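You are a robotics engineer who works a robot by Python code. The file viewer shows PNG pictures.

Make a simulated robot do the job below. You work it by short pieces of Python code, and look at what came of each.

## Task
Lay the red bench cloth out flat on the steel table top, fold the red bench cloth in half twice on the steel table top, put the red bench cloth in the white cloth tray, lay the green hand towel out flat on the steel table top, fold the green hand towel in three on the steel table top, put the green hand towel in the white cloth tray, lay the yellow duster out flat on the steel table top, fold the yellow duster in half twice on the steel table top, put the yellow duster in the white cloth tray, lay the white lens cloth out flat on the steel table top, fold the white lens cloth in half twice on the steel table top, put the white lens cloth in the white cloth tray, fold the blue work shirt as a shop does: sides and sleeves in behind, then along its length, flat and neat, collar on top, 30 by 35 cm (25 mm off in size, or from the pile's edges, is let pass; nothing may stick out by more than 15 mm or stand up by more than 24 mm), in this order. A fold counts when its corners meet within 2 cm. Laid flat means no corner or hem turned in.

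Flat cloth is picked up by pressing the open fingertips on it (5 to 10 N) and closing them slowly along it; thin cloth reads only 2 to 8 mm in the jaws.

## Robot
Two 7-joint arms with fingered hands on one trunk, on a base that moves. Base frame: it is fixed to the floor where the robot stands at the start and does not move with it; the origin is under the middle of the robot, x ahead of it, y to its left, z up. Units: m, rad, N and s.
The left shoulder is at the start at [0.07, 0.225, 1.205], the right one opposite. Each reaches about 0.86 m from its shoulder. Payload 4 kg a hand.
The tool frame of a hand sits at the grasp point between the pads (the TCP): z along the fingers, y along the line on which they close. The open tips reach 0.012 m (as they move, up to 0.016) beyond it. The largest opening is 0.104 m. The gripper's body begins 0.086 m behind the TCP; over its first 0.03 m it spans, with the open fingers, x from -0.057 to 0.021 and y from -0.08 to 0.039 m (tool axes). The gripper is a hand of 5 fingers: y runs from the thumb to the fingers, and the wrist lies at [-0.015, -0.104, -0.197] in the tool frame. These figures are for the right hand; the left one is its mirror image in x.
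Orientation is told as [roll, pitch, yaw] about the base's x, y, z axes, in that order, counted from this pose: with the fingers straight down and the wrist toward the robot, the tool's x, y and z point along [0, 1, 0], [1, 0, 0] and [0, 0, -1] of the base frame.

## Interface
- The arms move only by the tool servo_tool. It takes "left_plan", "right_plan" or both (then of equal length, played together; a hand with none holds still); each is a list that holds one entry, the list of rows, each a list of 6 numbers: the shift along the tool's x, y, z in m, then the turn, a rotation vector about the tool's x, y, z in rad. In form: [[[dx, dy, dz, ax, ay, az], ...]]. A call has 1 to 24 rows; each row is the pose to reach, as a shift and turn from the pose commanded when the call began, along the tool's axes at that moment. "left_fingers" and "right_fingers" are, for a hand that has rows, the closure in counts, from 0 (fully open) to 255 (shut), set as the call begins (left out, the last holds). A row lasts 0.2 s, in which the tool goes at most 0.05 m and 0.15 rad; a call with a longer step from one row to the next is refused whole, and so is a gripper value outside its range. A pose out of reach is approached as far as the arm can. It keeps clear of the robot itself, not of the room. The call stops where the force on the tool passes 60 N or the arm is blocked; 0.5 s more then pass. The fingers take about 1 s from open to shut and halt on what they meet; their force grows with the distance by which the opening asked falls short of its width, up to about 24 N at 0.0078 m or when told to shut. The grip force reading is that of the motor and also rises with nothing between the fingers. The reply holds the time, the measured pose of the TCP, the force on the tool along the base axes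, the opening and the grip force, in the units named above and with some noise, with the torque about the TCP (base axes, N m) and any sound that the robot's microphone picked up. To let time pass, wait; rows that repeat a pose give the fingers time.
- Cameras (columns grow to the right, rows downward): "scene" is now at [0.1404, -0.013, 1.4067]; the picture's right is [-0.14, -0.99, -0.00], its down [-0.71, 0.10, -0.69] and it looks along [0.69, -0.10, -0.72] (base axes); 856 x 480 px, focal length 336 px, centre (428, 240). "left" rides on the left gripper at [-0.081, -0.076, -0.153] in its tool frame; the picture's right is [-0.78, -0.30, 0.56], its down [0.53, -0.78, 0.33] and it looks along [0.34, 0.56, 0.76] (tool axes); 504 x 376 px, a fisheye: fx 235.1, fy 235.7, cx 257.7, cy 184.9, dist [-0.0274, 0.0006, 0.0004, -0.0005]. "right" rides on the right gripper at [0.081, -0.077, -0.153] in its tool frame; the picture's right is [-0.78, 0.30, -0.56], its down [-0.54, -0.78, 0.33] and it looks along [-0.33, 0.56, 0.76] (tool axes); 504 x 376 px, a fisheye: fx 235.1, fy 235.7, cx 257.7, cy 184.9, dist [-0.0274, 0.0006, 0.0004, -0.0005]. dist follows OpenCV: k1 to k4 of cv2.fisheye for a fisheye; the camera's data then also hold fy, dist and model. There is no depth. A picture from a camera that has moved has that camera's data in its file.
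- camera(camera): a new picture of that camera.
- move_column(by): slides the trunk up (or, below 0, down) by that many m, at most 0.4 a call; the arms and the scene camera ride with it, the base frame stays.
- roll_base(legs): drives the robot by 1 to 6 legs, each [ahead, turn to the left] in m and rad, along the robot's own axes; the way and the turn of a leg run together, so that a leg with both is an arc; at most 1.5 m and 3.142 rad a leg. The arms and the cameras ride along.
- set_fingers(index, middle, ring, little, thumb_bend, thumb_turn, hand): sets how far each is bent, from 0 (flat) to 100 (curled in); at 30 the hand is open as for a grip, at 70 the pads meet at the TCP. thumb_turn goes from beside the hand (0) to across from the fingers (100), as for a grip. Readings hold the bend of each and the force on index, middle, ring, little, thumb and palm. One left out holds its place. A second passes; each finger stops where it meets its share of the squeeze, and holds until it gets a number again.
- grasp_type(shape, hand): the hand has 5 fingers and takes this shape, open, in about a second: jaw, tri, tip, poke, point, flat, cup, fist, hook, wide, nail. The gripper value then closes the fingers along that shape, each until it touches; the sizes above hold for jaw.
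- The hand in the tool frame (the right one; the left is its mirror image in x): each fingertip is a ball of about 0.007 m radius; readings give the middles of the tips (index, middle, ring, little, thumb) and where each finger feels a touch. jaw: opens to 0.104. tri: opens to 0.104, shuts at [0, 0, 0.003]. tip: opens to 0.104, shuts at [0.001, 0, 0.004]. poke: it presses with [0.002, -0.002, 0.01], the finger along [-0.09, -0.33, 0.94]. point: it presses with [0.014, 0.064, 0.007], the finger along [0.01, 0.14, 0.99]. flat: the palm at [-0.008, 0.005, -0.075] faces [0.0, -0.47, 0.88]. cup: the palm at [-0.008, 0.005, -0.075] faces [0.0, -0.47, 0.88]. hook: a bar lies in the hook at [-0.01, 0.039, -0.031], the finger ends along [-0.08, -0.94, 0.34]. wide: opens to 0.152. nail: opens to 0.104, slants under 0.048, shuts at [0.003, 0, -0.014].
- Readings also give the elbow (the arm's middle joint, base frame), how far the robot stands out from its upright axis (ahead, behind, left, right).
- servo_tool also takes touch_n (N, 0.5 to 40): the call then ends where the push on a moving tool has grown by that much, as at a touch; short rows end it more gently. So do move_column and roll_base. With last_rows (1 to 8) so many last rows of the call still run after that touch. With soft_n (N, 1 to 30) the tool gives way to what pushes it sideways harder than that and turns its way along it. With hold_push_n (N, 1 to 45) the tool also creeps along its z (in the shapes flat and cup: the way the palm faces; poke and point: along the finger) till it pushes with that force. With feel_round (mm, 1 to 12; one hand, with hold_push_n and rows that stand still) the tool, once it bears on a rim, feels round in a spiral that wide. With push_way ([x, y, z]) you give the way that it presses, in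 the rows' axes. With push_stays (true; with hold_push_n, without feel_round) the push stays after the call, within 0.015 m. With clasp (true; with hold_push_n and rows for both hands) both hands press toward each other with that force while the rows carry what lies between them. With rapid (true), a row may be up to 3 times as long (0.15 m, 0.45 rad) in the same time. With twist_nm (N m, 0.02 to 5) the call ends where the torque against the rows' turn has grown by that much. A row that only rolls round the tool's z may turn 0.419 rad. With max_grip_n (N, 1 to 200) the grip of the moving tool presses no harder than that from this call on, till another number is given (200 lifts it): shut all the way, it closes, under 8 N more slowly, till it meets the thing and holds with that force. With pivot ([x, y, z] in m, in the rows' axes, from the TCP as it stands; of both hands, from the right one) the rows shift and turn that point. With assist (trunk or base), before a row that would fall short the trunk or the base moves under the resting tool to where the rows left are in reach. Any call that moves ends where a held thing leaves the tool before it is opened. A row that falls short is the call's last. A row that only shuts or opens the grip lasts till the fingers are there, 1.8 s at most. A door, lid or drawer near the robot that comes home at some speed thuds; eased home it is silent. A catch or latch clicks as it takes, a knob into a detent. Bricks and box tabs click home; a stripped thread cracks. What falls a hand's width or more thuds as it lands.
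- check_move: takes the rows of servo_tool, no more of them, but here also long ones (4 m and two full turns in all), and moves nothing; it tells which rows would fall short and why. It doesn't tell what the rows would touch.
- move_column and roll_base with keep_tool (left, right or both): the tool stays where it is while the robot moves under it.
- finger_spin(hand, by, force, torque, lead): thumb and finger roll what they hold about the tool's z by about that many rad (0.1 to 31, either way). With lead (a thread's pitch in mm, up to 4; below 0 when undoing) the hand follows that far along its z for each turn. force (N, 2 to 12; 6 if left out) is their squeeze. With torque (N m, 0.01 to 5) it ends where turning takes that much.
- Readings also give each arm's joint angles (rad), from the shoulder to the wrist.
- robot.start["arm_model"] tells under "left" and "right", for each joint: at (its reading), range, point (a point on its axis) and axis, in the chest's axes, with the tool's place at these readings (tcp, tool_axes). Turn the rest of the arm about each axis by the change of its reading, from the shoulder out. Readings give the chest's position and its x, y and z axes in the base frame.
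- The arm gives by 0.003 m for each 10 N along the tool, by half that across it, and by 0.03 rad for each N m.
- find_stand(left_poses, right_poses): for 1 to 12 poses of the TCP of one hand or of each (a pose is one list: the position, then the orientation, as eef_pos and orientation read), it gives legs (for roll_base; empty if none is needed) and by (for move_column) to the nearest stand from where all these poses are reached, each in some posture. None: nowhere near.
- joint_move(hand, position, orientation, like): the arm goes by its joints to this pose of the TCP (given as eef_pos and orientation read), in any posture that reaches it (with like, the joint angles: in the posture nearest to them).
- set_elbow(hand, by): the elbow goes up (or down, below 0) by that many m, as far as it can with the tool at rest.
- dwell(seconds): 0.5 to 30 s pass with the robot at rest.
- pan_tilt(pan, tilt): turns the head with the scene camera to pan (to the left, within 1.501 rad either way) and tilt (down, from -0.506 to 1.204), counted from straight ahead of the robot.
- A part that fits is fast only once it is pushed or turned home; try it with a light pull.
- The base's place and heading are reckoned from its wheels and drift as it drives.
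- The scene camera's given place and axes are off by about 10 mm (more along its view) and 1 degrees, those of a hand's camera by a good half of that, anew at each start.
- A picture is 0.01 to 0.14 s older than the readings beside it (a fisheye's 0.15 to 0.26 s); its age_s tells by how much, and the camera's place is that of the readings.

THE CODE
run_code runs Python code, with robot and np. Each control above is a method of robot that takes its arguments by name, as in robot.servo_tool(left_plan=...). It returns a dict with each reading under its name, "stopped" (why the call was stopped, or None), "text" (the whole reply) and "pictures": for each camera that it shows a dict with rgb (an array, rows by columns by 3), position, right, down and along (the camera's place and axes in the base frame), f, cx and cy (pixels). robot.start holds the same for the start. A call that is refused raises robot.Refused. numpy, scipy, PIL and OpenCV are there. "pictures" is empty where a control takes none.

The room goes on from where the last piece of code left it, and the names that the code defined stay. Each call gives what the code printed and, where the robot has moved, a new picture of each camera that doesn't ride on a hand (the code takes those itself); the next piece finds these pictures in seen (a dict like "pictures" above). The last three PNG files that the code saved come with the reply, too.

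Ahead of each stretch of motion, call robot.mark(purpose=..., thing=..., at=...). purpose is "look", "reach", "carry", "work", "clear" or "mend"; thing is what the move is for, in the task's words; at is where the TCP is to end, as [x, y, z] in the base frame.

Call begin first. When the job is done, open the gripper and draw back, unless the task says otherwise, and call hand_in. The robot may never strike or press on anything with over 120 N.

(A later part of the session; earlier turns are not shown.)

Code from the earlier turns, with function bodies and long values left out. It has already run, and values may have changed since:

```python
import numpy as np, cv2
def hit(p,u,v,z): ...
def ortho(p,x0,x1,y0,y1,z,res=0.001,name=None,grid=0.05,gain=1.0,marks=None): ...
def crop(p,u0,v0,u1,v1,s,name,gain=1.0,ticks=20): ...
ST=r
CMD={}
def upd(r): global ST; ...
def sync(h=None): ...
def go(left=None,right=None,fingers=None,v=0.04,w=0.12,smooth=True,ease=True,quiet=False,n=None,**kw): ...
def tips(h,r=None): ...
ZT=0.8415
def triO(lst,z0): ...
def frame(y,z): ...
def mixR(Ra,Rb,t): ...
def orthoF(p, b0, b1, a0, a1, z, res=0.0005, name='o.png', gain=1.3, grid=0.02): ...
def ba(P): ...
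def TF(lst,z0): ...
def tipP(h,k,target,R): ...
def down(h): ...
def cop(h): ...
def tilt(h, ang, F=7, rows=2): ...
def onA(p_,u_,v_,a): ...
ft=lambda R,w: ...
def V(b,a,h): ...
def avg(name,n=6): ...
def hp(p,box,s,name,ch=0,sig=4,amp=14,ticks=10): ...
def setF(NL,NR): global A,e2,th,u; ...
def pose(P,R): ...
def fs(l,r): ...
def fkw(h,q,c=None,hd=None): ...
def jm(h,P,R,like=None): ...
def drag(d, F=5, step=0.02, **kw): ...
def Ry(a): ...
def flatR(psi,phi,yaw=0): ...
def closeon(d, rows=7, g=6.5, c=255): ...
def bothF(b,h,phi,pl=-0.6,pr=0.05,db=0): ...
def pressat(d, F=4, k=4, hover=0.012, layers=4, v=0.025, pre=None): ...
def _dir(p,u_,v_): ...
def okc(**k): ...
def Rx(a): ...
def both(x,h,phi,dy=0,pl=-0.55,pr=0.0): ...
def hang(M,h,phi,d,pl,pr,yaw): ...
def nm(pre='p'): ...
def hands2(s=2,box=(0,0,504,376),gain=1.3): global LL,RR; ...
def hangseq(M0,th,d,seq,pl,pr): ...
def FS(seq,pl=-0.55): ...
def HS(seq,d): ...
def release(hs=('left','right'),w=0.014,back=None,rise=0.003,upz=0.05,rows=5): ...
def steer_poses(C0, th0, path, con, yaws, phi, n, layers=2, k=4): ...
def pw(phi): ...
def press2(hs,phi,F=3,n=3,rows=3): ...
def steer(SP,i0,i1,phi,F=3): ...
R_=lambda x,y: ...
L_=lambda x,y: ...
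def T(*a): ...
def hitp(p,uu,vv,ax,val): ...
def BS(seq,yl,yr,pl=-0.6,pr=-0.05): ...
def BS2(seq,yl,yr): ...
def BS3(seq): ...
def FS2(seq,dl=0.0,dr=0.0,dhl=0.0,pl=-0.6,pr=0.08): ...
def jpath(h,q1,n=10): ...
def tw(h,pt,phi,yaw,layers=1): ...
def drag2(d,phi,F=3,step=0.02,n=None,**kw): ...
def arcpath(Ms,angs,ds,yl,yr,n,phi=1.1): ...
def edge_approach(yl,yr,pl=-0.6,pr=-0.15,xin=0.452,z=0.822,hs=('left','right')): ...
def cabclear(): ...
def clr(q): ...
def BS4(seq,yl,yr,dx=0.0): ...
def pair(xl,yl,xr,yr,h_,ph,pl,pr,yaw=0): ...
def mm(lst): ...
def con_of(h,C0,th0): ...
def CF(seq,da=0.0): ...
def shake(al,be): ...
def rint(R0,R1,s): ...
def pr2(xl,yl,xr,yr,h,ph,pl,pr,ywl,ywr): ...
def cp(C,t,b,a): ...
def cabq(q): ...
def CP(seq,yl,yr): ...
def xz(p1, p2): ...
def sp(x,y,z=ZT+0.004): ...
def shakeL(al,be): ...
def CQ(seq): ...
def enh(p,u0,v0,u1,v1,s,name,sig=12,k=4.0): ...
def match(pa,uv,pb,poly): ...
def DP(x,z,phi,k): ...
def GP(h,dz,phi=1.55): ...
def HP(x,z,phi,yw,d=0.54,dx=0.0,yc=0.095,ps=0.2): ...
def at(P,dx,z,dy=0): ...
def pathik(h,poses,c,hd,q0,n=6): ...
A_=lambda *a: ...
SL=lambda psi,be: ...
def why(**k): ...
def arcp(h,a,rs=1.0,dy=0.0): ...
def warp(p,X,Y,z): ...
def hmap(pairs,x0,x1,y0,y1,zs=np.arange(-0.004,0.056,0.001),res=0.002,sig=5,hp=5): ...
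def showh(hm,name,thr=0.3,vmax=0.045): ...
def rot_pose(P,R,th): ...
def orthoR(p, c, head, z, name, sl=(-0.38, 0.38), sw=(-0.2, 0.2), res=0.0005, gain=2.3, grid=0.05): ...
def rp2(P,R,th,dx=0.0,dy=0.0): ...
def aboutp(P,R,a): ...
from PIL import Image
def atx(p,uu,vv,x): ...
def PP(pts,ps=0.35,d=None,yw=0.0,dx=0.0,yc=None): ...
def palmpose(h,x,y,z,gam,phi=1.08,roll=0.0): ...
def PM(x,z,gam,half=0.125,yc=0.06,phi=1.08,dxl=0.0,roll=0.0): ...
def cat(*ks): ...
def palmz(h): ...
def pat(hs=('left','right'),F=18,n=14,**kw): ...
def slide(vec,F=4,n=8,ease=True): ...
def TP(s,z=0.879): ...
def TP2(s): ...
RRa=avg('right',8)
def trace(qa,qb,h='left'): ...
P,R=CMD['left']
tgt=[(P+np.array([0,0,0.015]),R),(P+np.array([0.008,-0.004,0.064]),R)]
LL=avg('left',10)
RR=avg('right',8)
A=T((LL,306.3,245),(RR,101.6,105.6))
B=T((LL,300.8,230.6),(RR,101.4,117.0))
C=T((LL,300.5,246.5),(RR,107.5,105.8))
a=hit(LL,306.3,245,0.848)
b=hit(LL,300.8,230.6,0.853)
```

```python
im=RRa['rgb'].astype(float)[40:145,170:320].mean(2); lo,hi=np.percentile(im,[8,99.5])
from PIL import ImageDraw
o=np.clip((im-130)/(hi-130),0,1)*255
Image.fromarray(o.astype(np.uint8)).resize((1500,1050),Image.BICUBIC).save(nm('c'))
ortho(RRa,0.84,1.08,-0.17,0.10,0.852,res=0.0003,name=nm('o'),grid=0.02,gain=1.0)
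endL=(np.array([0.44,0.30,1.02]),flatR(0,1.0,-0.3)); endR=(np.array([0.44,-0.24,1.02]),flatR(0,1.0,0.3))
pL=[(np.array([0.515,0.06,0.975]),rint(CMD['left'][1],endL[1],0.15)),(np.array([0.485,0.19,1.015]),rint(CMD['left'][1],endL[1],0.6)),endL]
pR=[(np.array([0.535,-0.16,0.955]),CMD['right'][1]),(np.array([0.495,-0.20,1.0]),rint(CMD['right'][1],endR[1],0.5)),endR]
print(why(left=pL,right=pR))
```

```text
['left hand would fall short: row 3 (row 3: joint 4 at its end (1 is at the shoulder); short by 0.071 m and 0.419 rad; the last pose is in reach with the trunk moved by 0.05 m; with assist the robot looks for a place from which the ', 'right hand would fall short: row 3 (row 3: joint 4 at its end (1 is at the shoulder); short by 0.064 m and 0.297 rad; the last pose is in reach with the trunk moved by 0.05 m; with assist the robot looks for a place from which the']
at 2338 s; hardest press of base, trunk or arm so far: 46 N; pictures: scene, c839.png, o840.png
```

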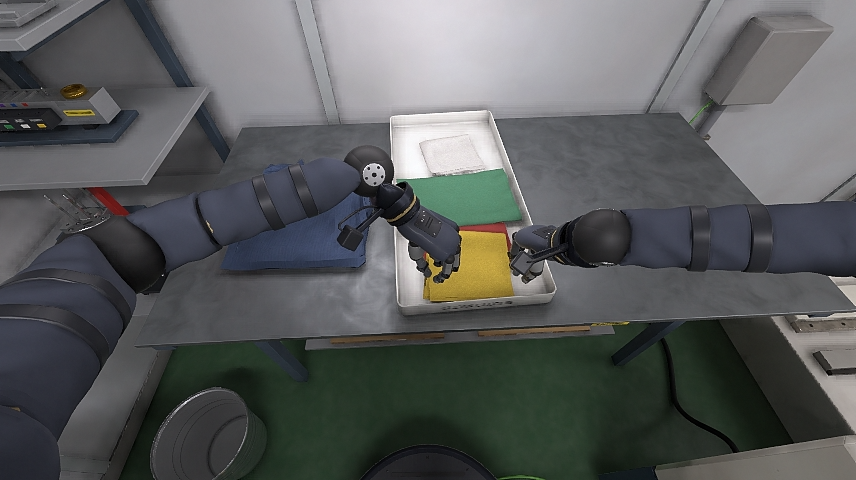

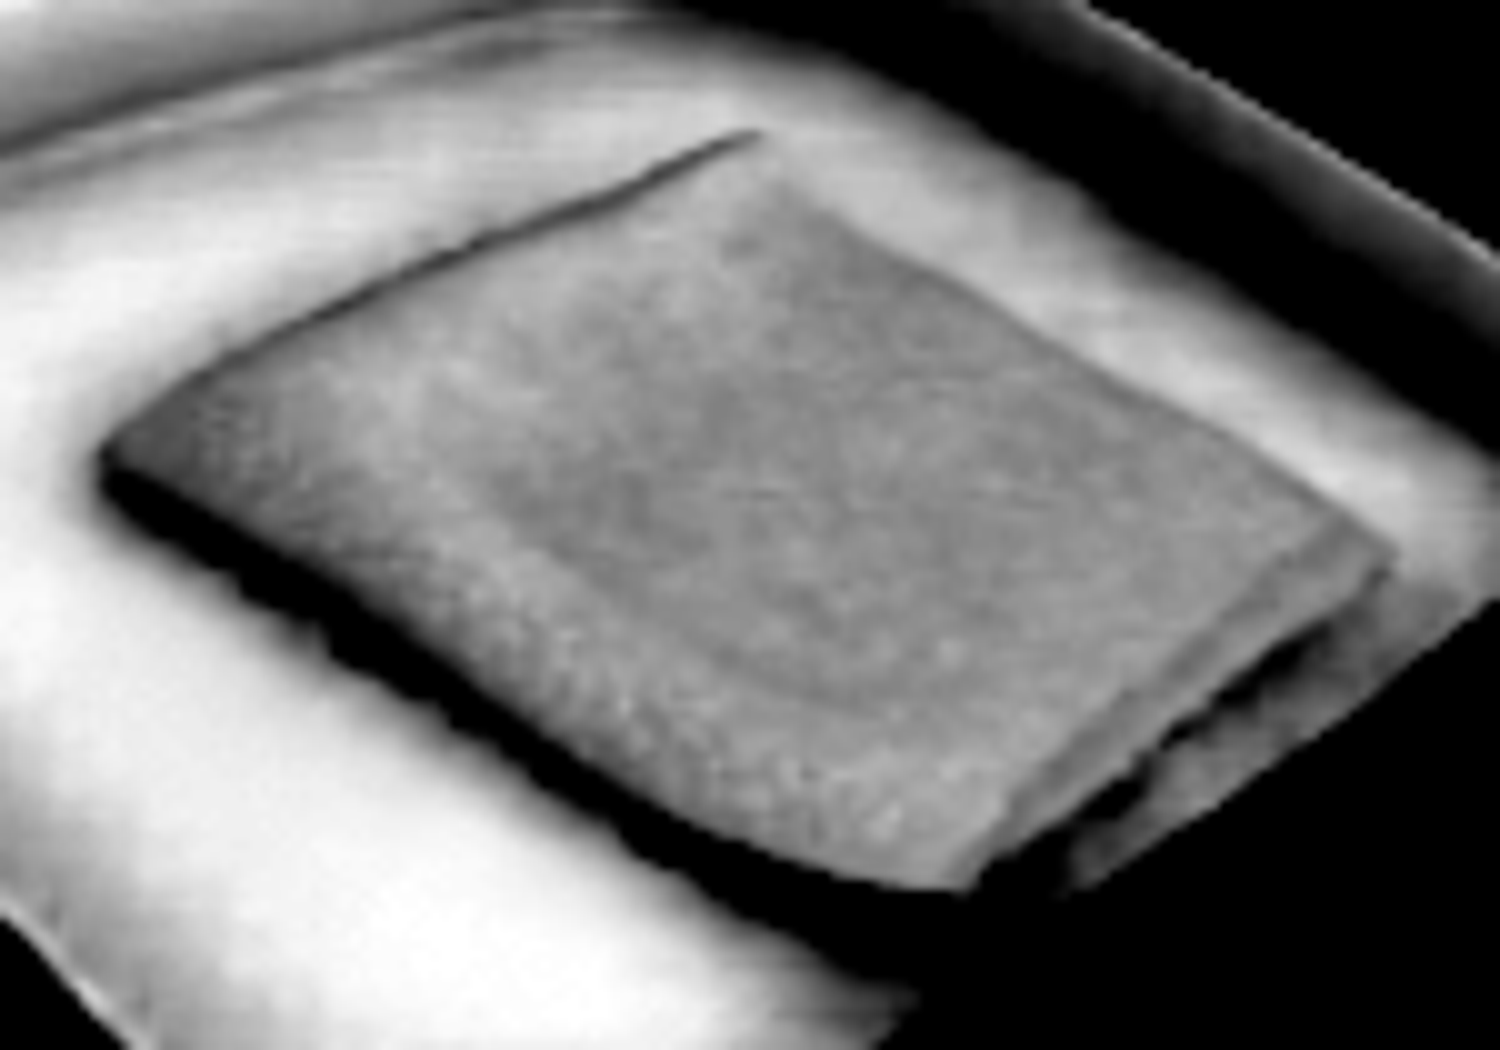

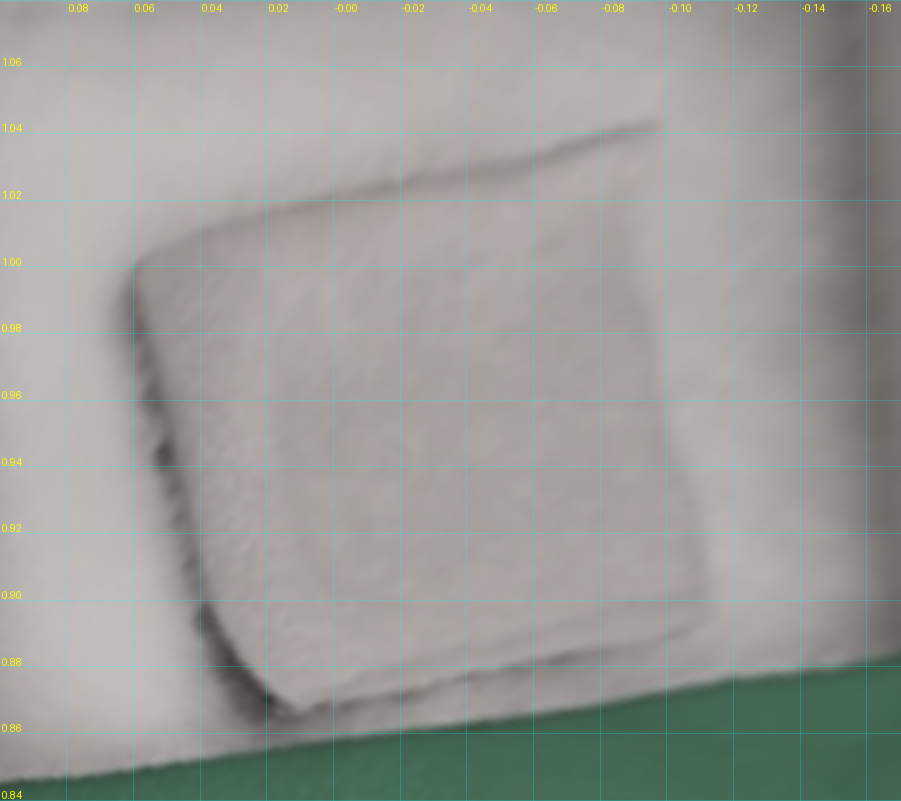

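```python
robot.mark(purpose='clear',thing='white cloth tray',at=[0.42,0.29,1.03])
upd(robot.move_column(by=0.12)); sync()
endL=(np.array([0.42,0.29,1.03]),flatR(0,1.05,-0.35)); endR=(np.array([0.42,-0.24,1.03]),flatR(0,1.05,0.35))
pL=[(np.array([0.485,0.14,1.04]),rint(CMD['left'][1],endL[1],0.5)),endL]
pR=[(np.array([0.49,-0.20,1.025]),rint(CMD['right'][1],endR[1],0.5)),endR]
print(why(left=pL,right=pR))
if okc(left=pL,right=pR):
    go(left=pL,right=pR,fingers={'left':0,'right':0},v=0.03,w=0.12)
print(cabclear(),ST['hardest press of base, trunk or arm so far'],ST['stops so far'])
S=avg('scene',8)
Image.fromarray(np.clip(S['rgb'].astype(float)*1.15,0,255).astype(np.uint8)).resize((1712,960)).save(nm('c'))
ortho(S,0.42,1.16,-0.28,0.58,ZT+0.015,res=0.0007,name=nm('o'),grid=0.05,gain=1.25)
```

```text
[]
left p [0.4197, 0.2897, 1.0314] o [0.002, -0.527, -0.356] F [0.0, 0.1, 0.4] w 0.0924 gf 0.1 ff [0.0, 0.1, 0.0, 0.1, 0.0, 0.0] el [0.1059, 0.5863, 1.3215]
right p [0.4222, -0.2406, 1.0307] o [0.001, -0.523, 0.353] F [0.3, -0.1, -0.3] w 0.1037 gf 0.1 ff [0.1, 0.1, 0.1, 0.0, 0.0, 0.0] el [0.1403, -0.5181, 1.3626]
t 2343.9 stopped None 
0.342 46 N 10, the hardest at 80 N
at 2348 s; hardest press of base, trunk or arm so far: 46 N; pictures: scene, c841.png, o842.png
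```

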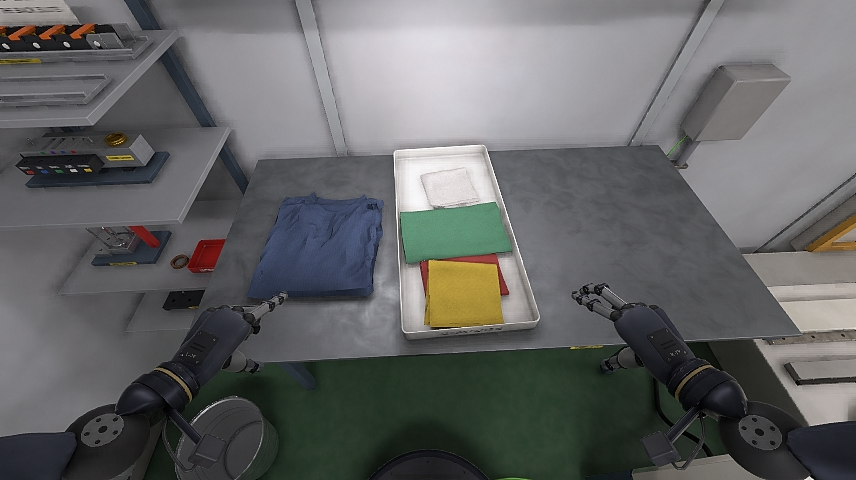

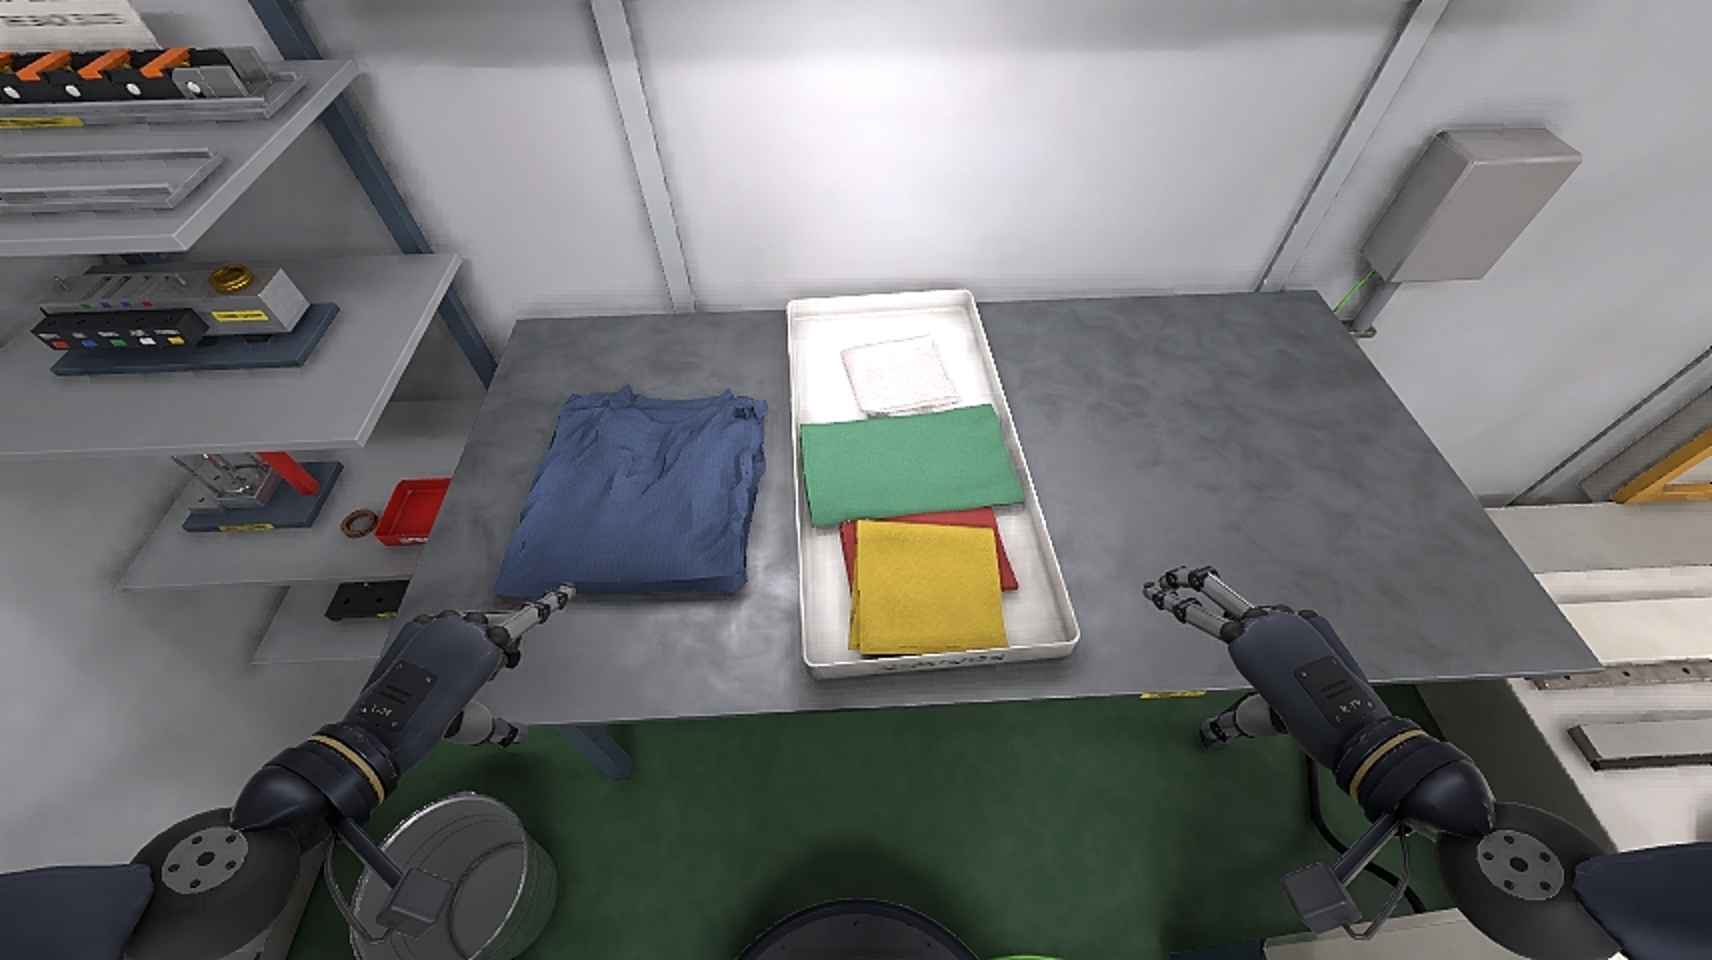

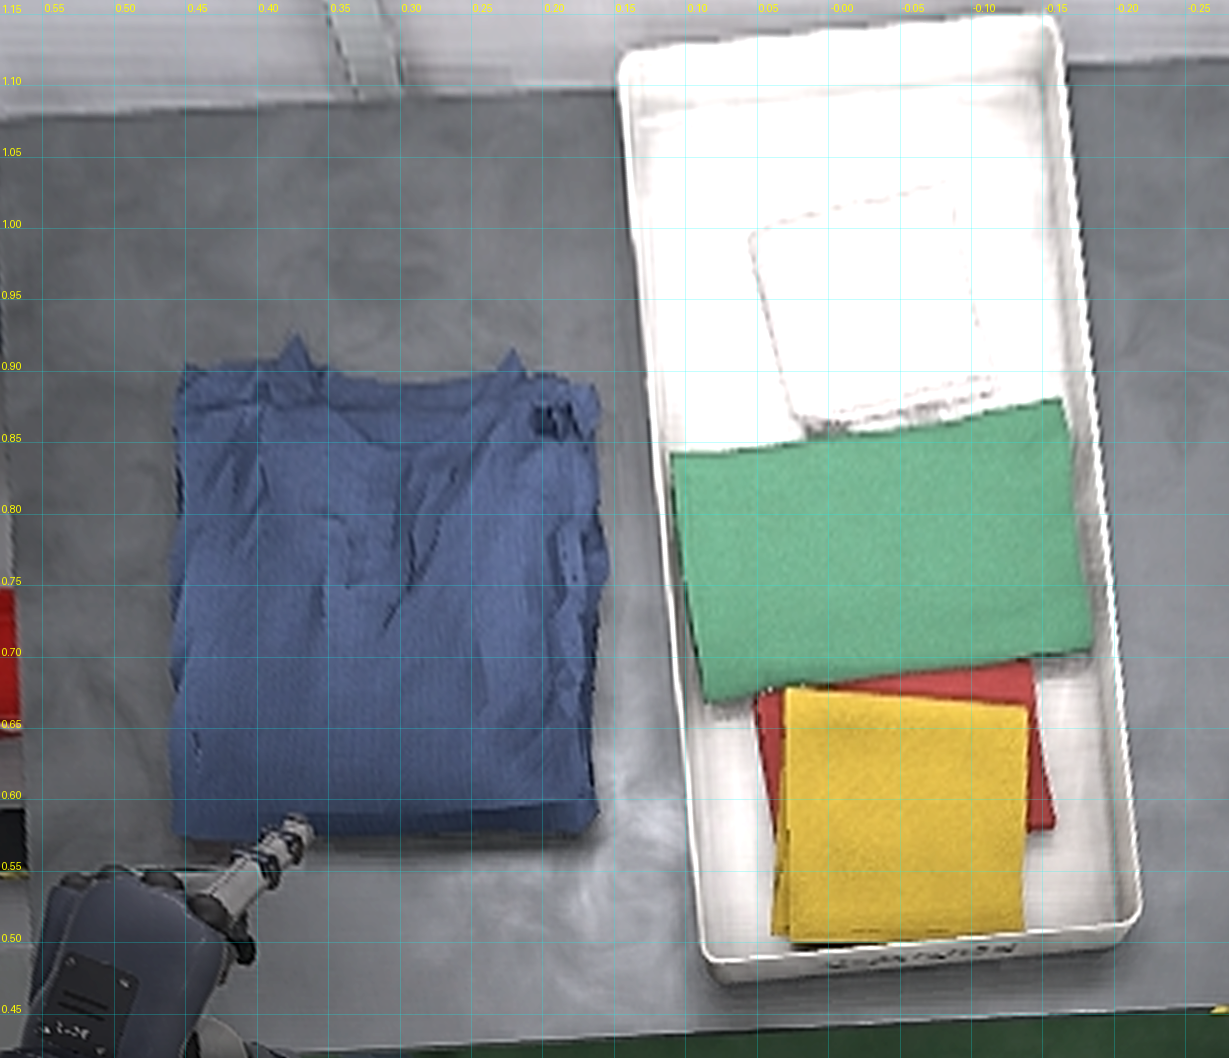

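Request:
hand_in()

```text
Handed in.
```

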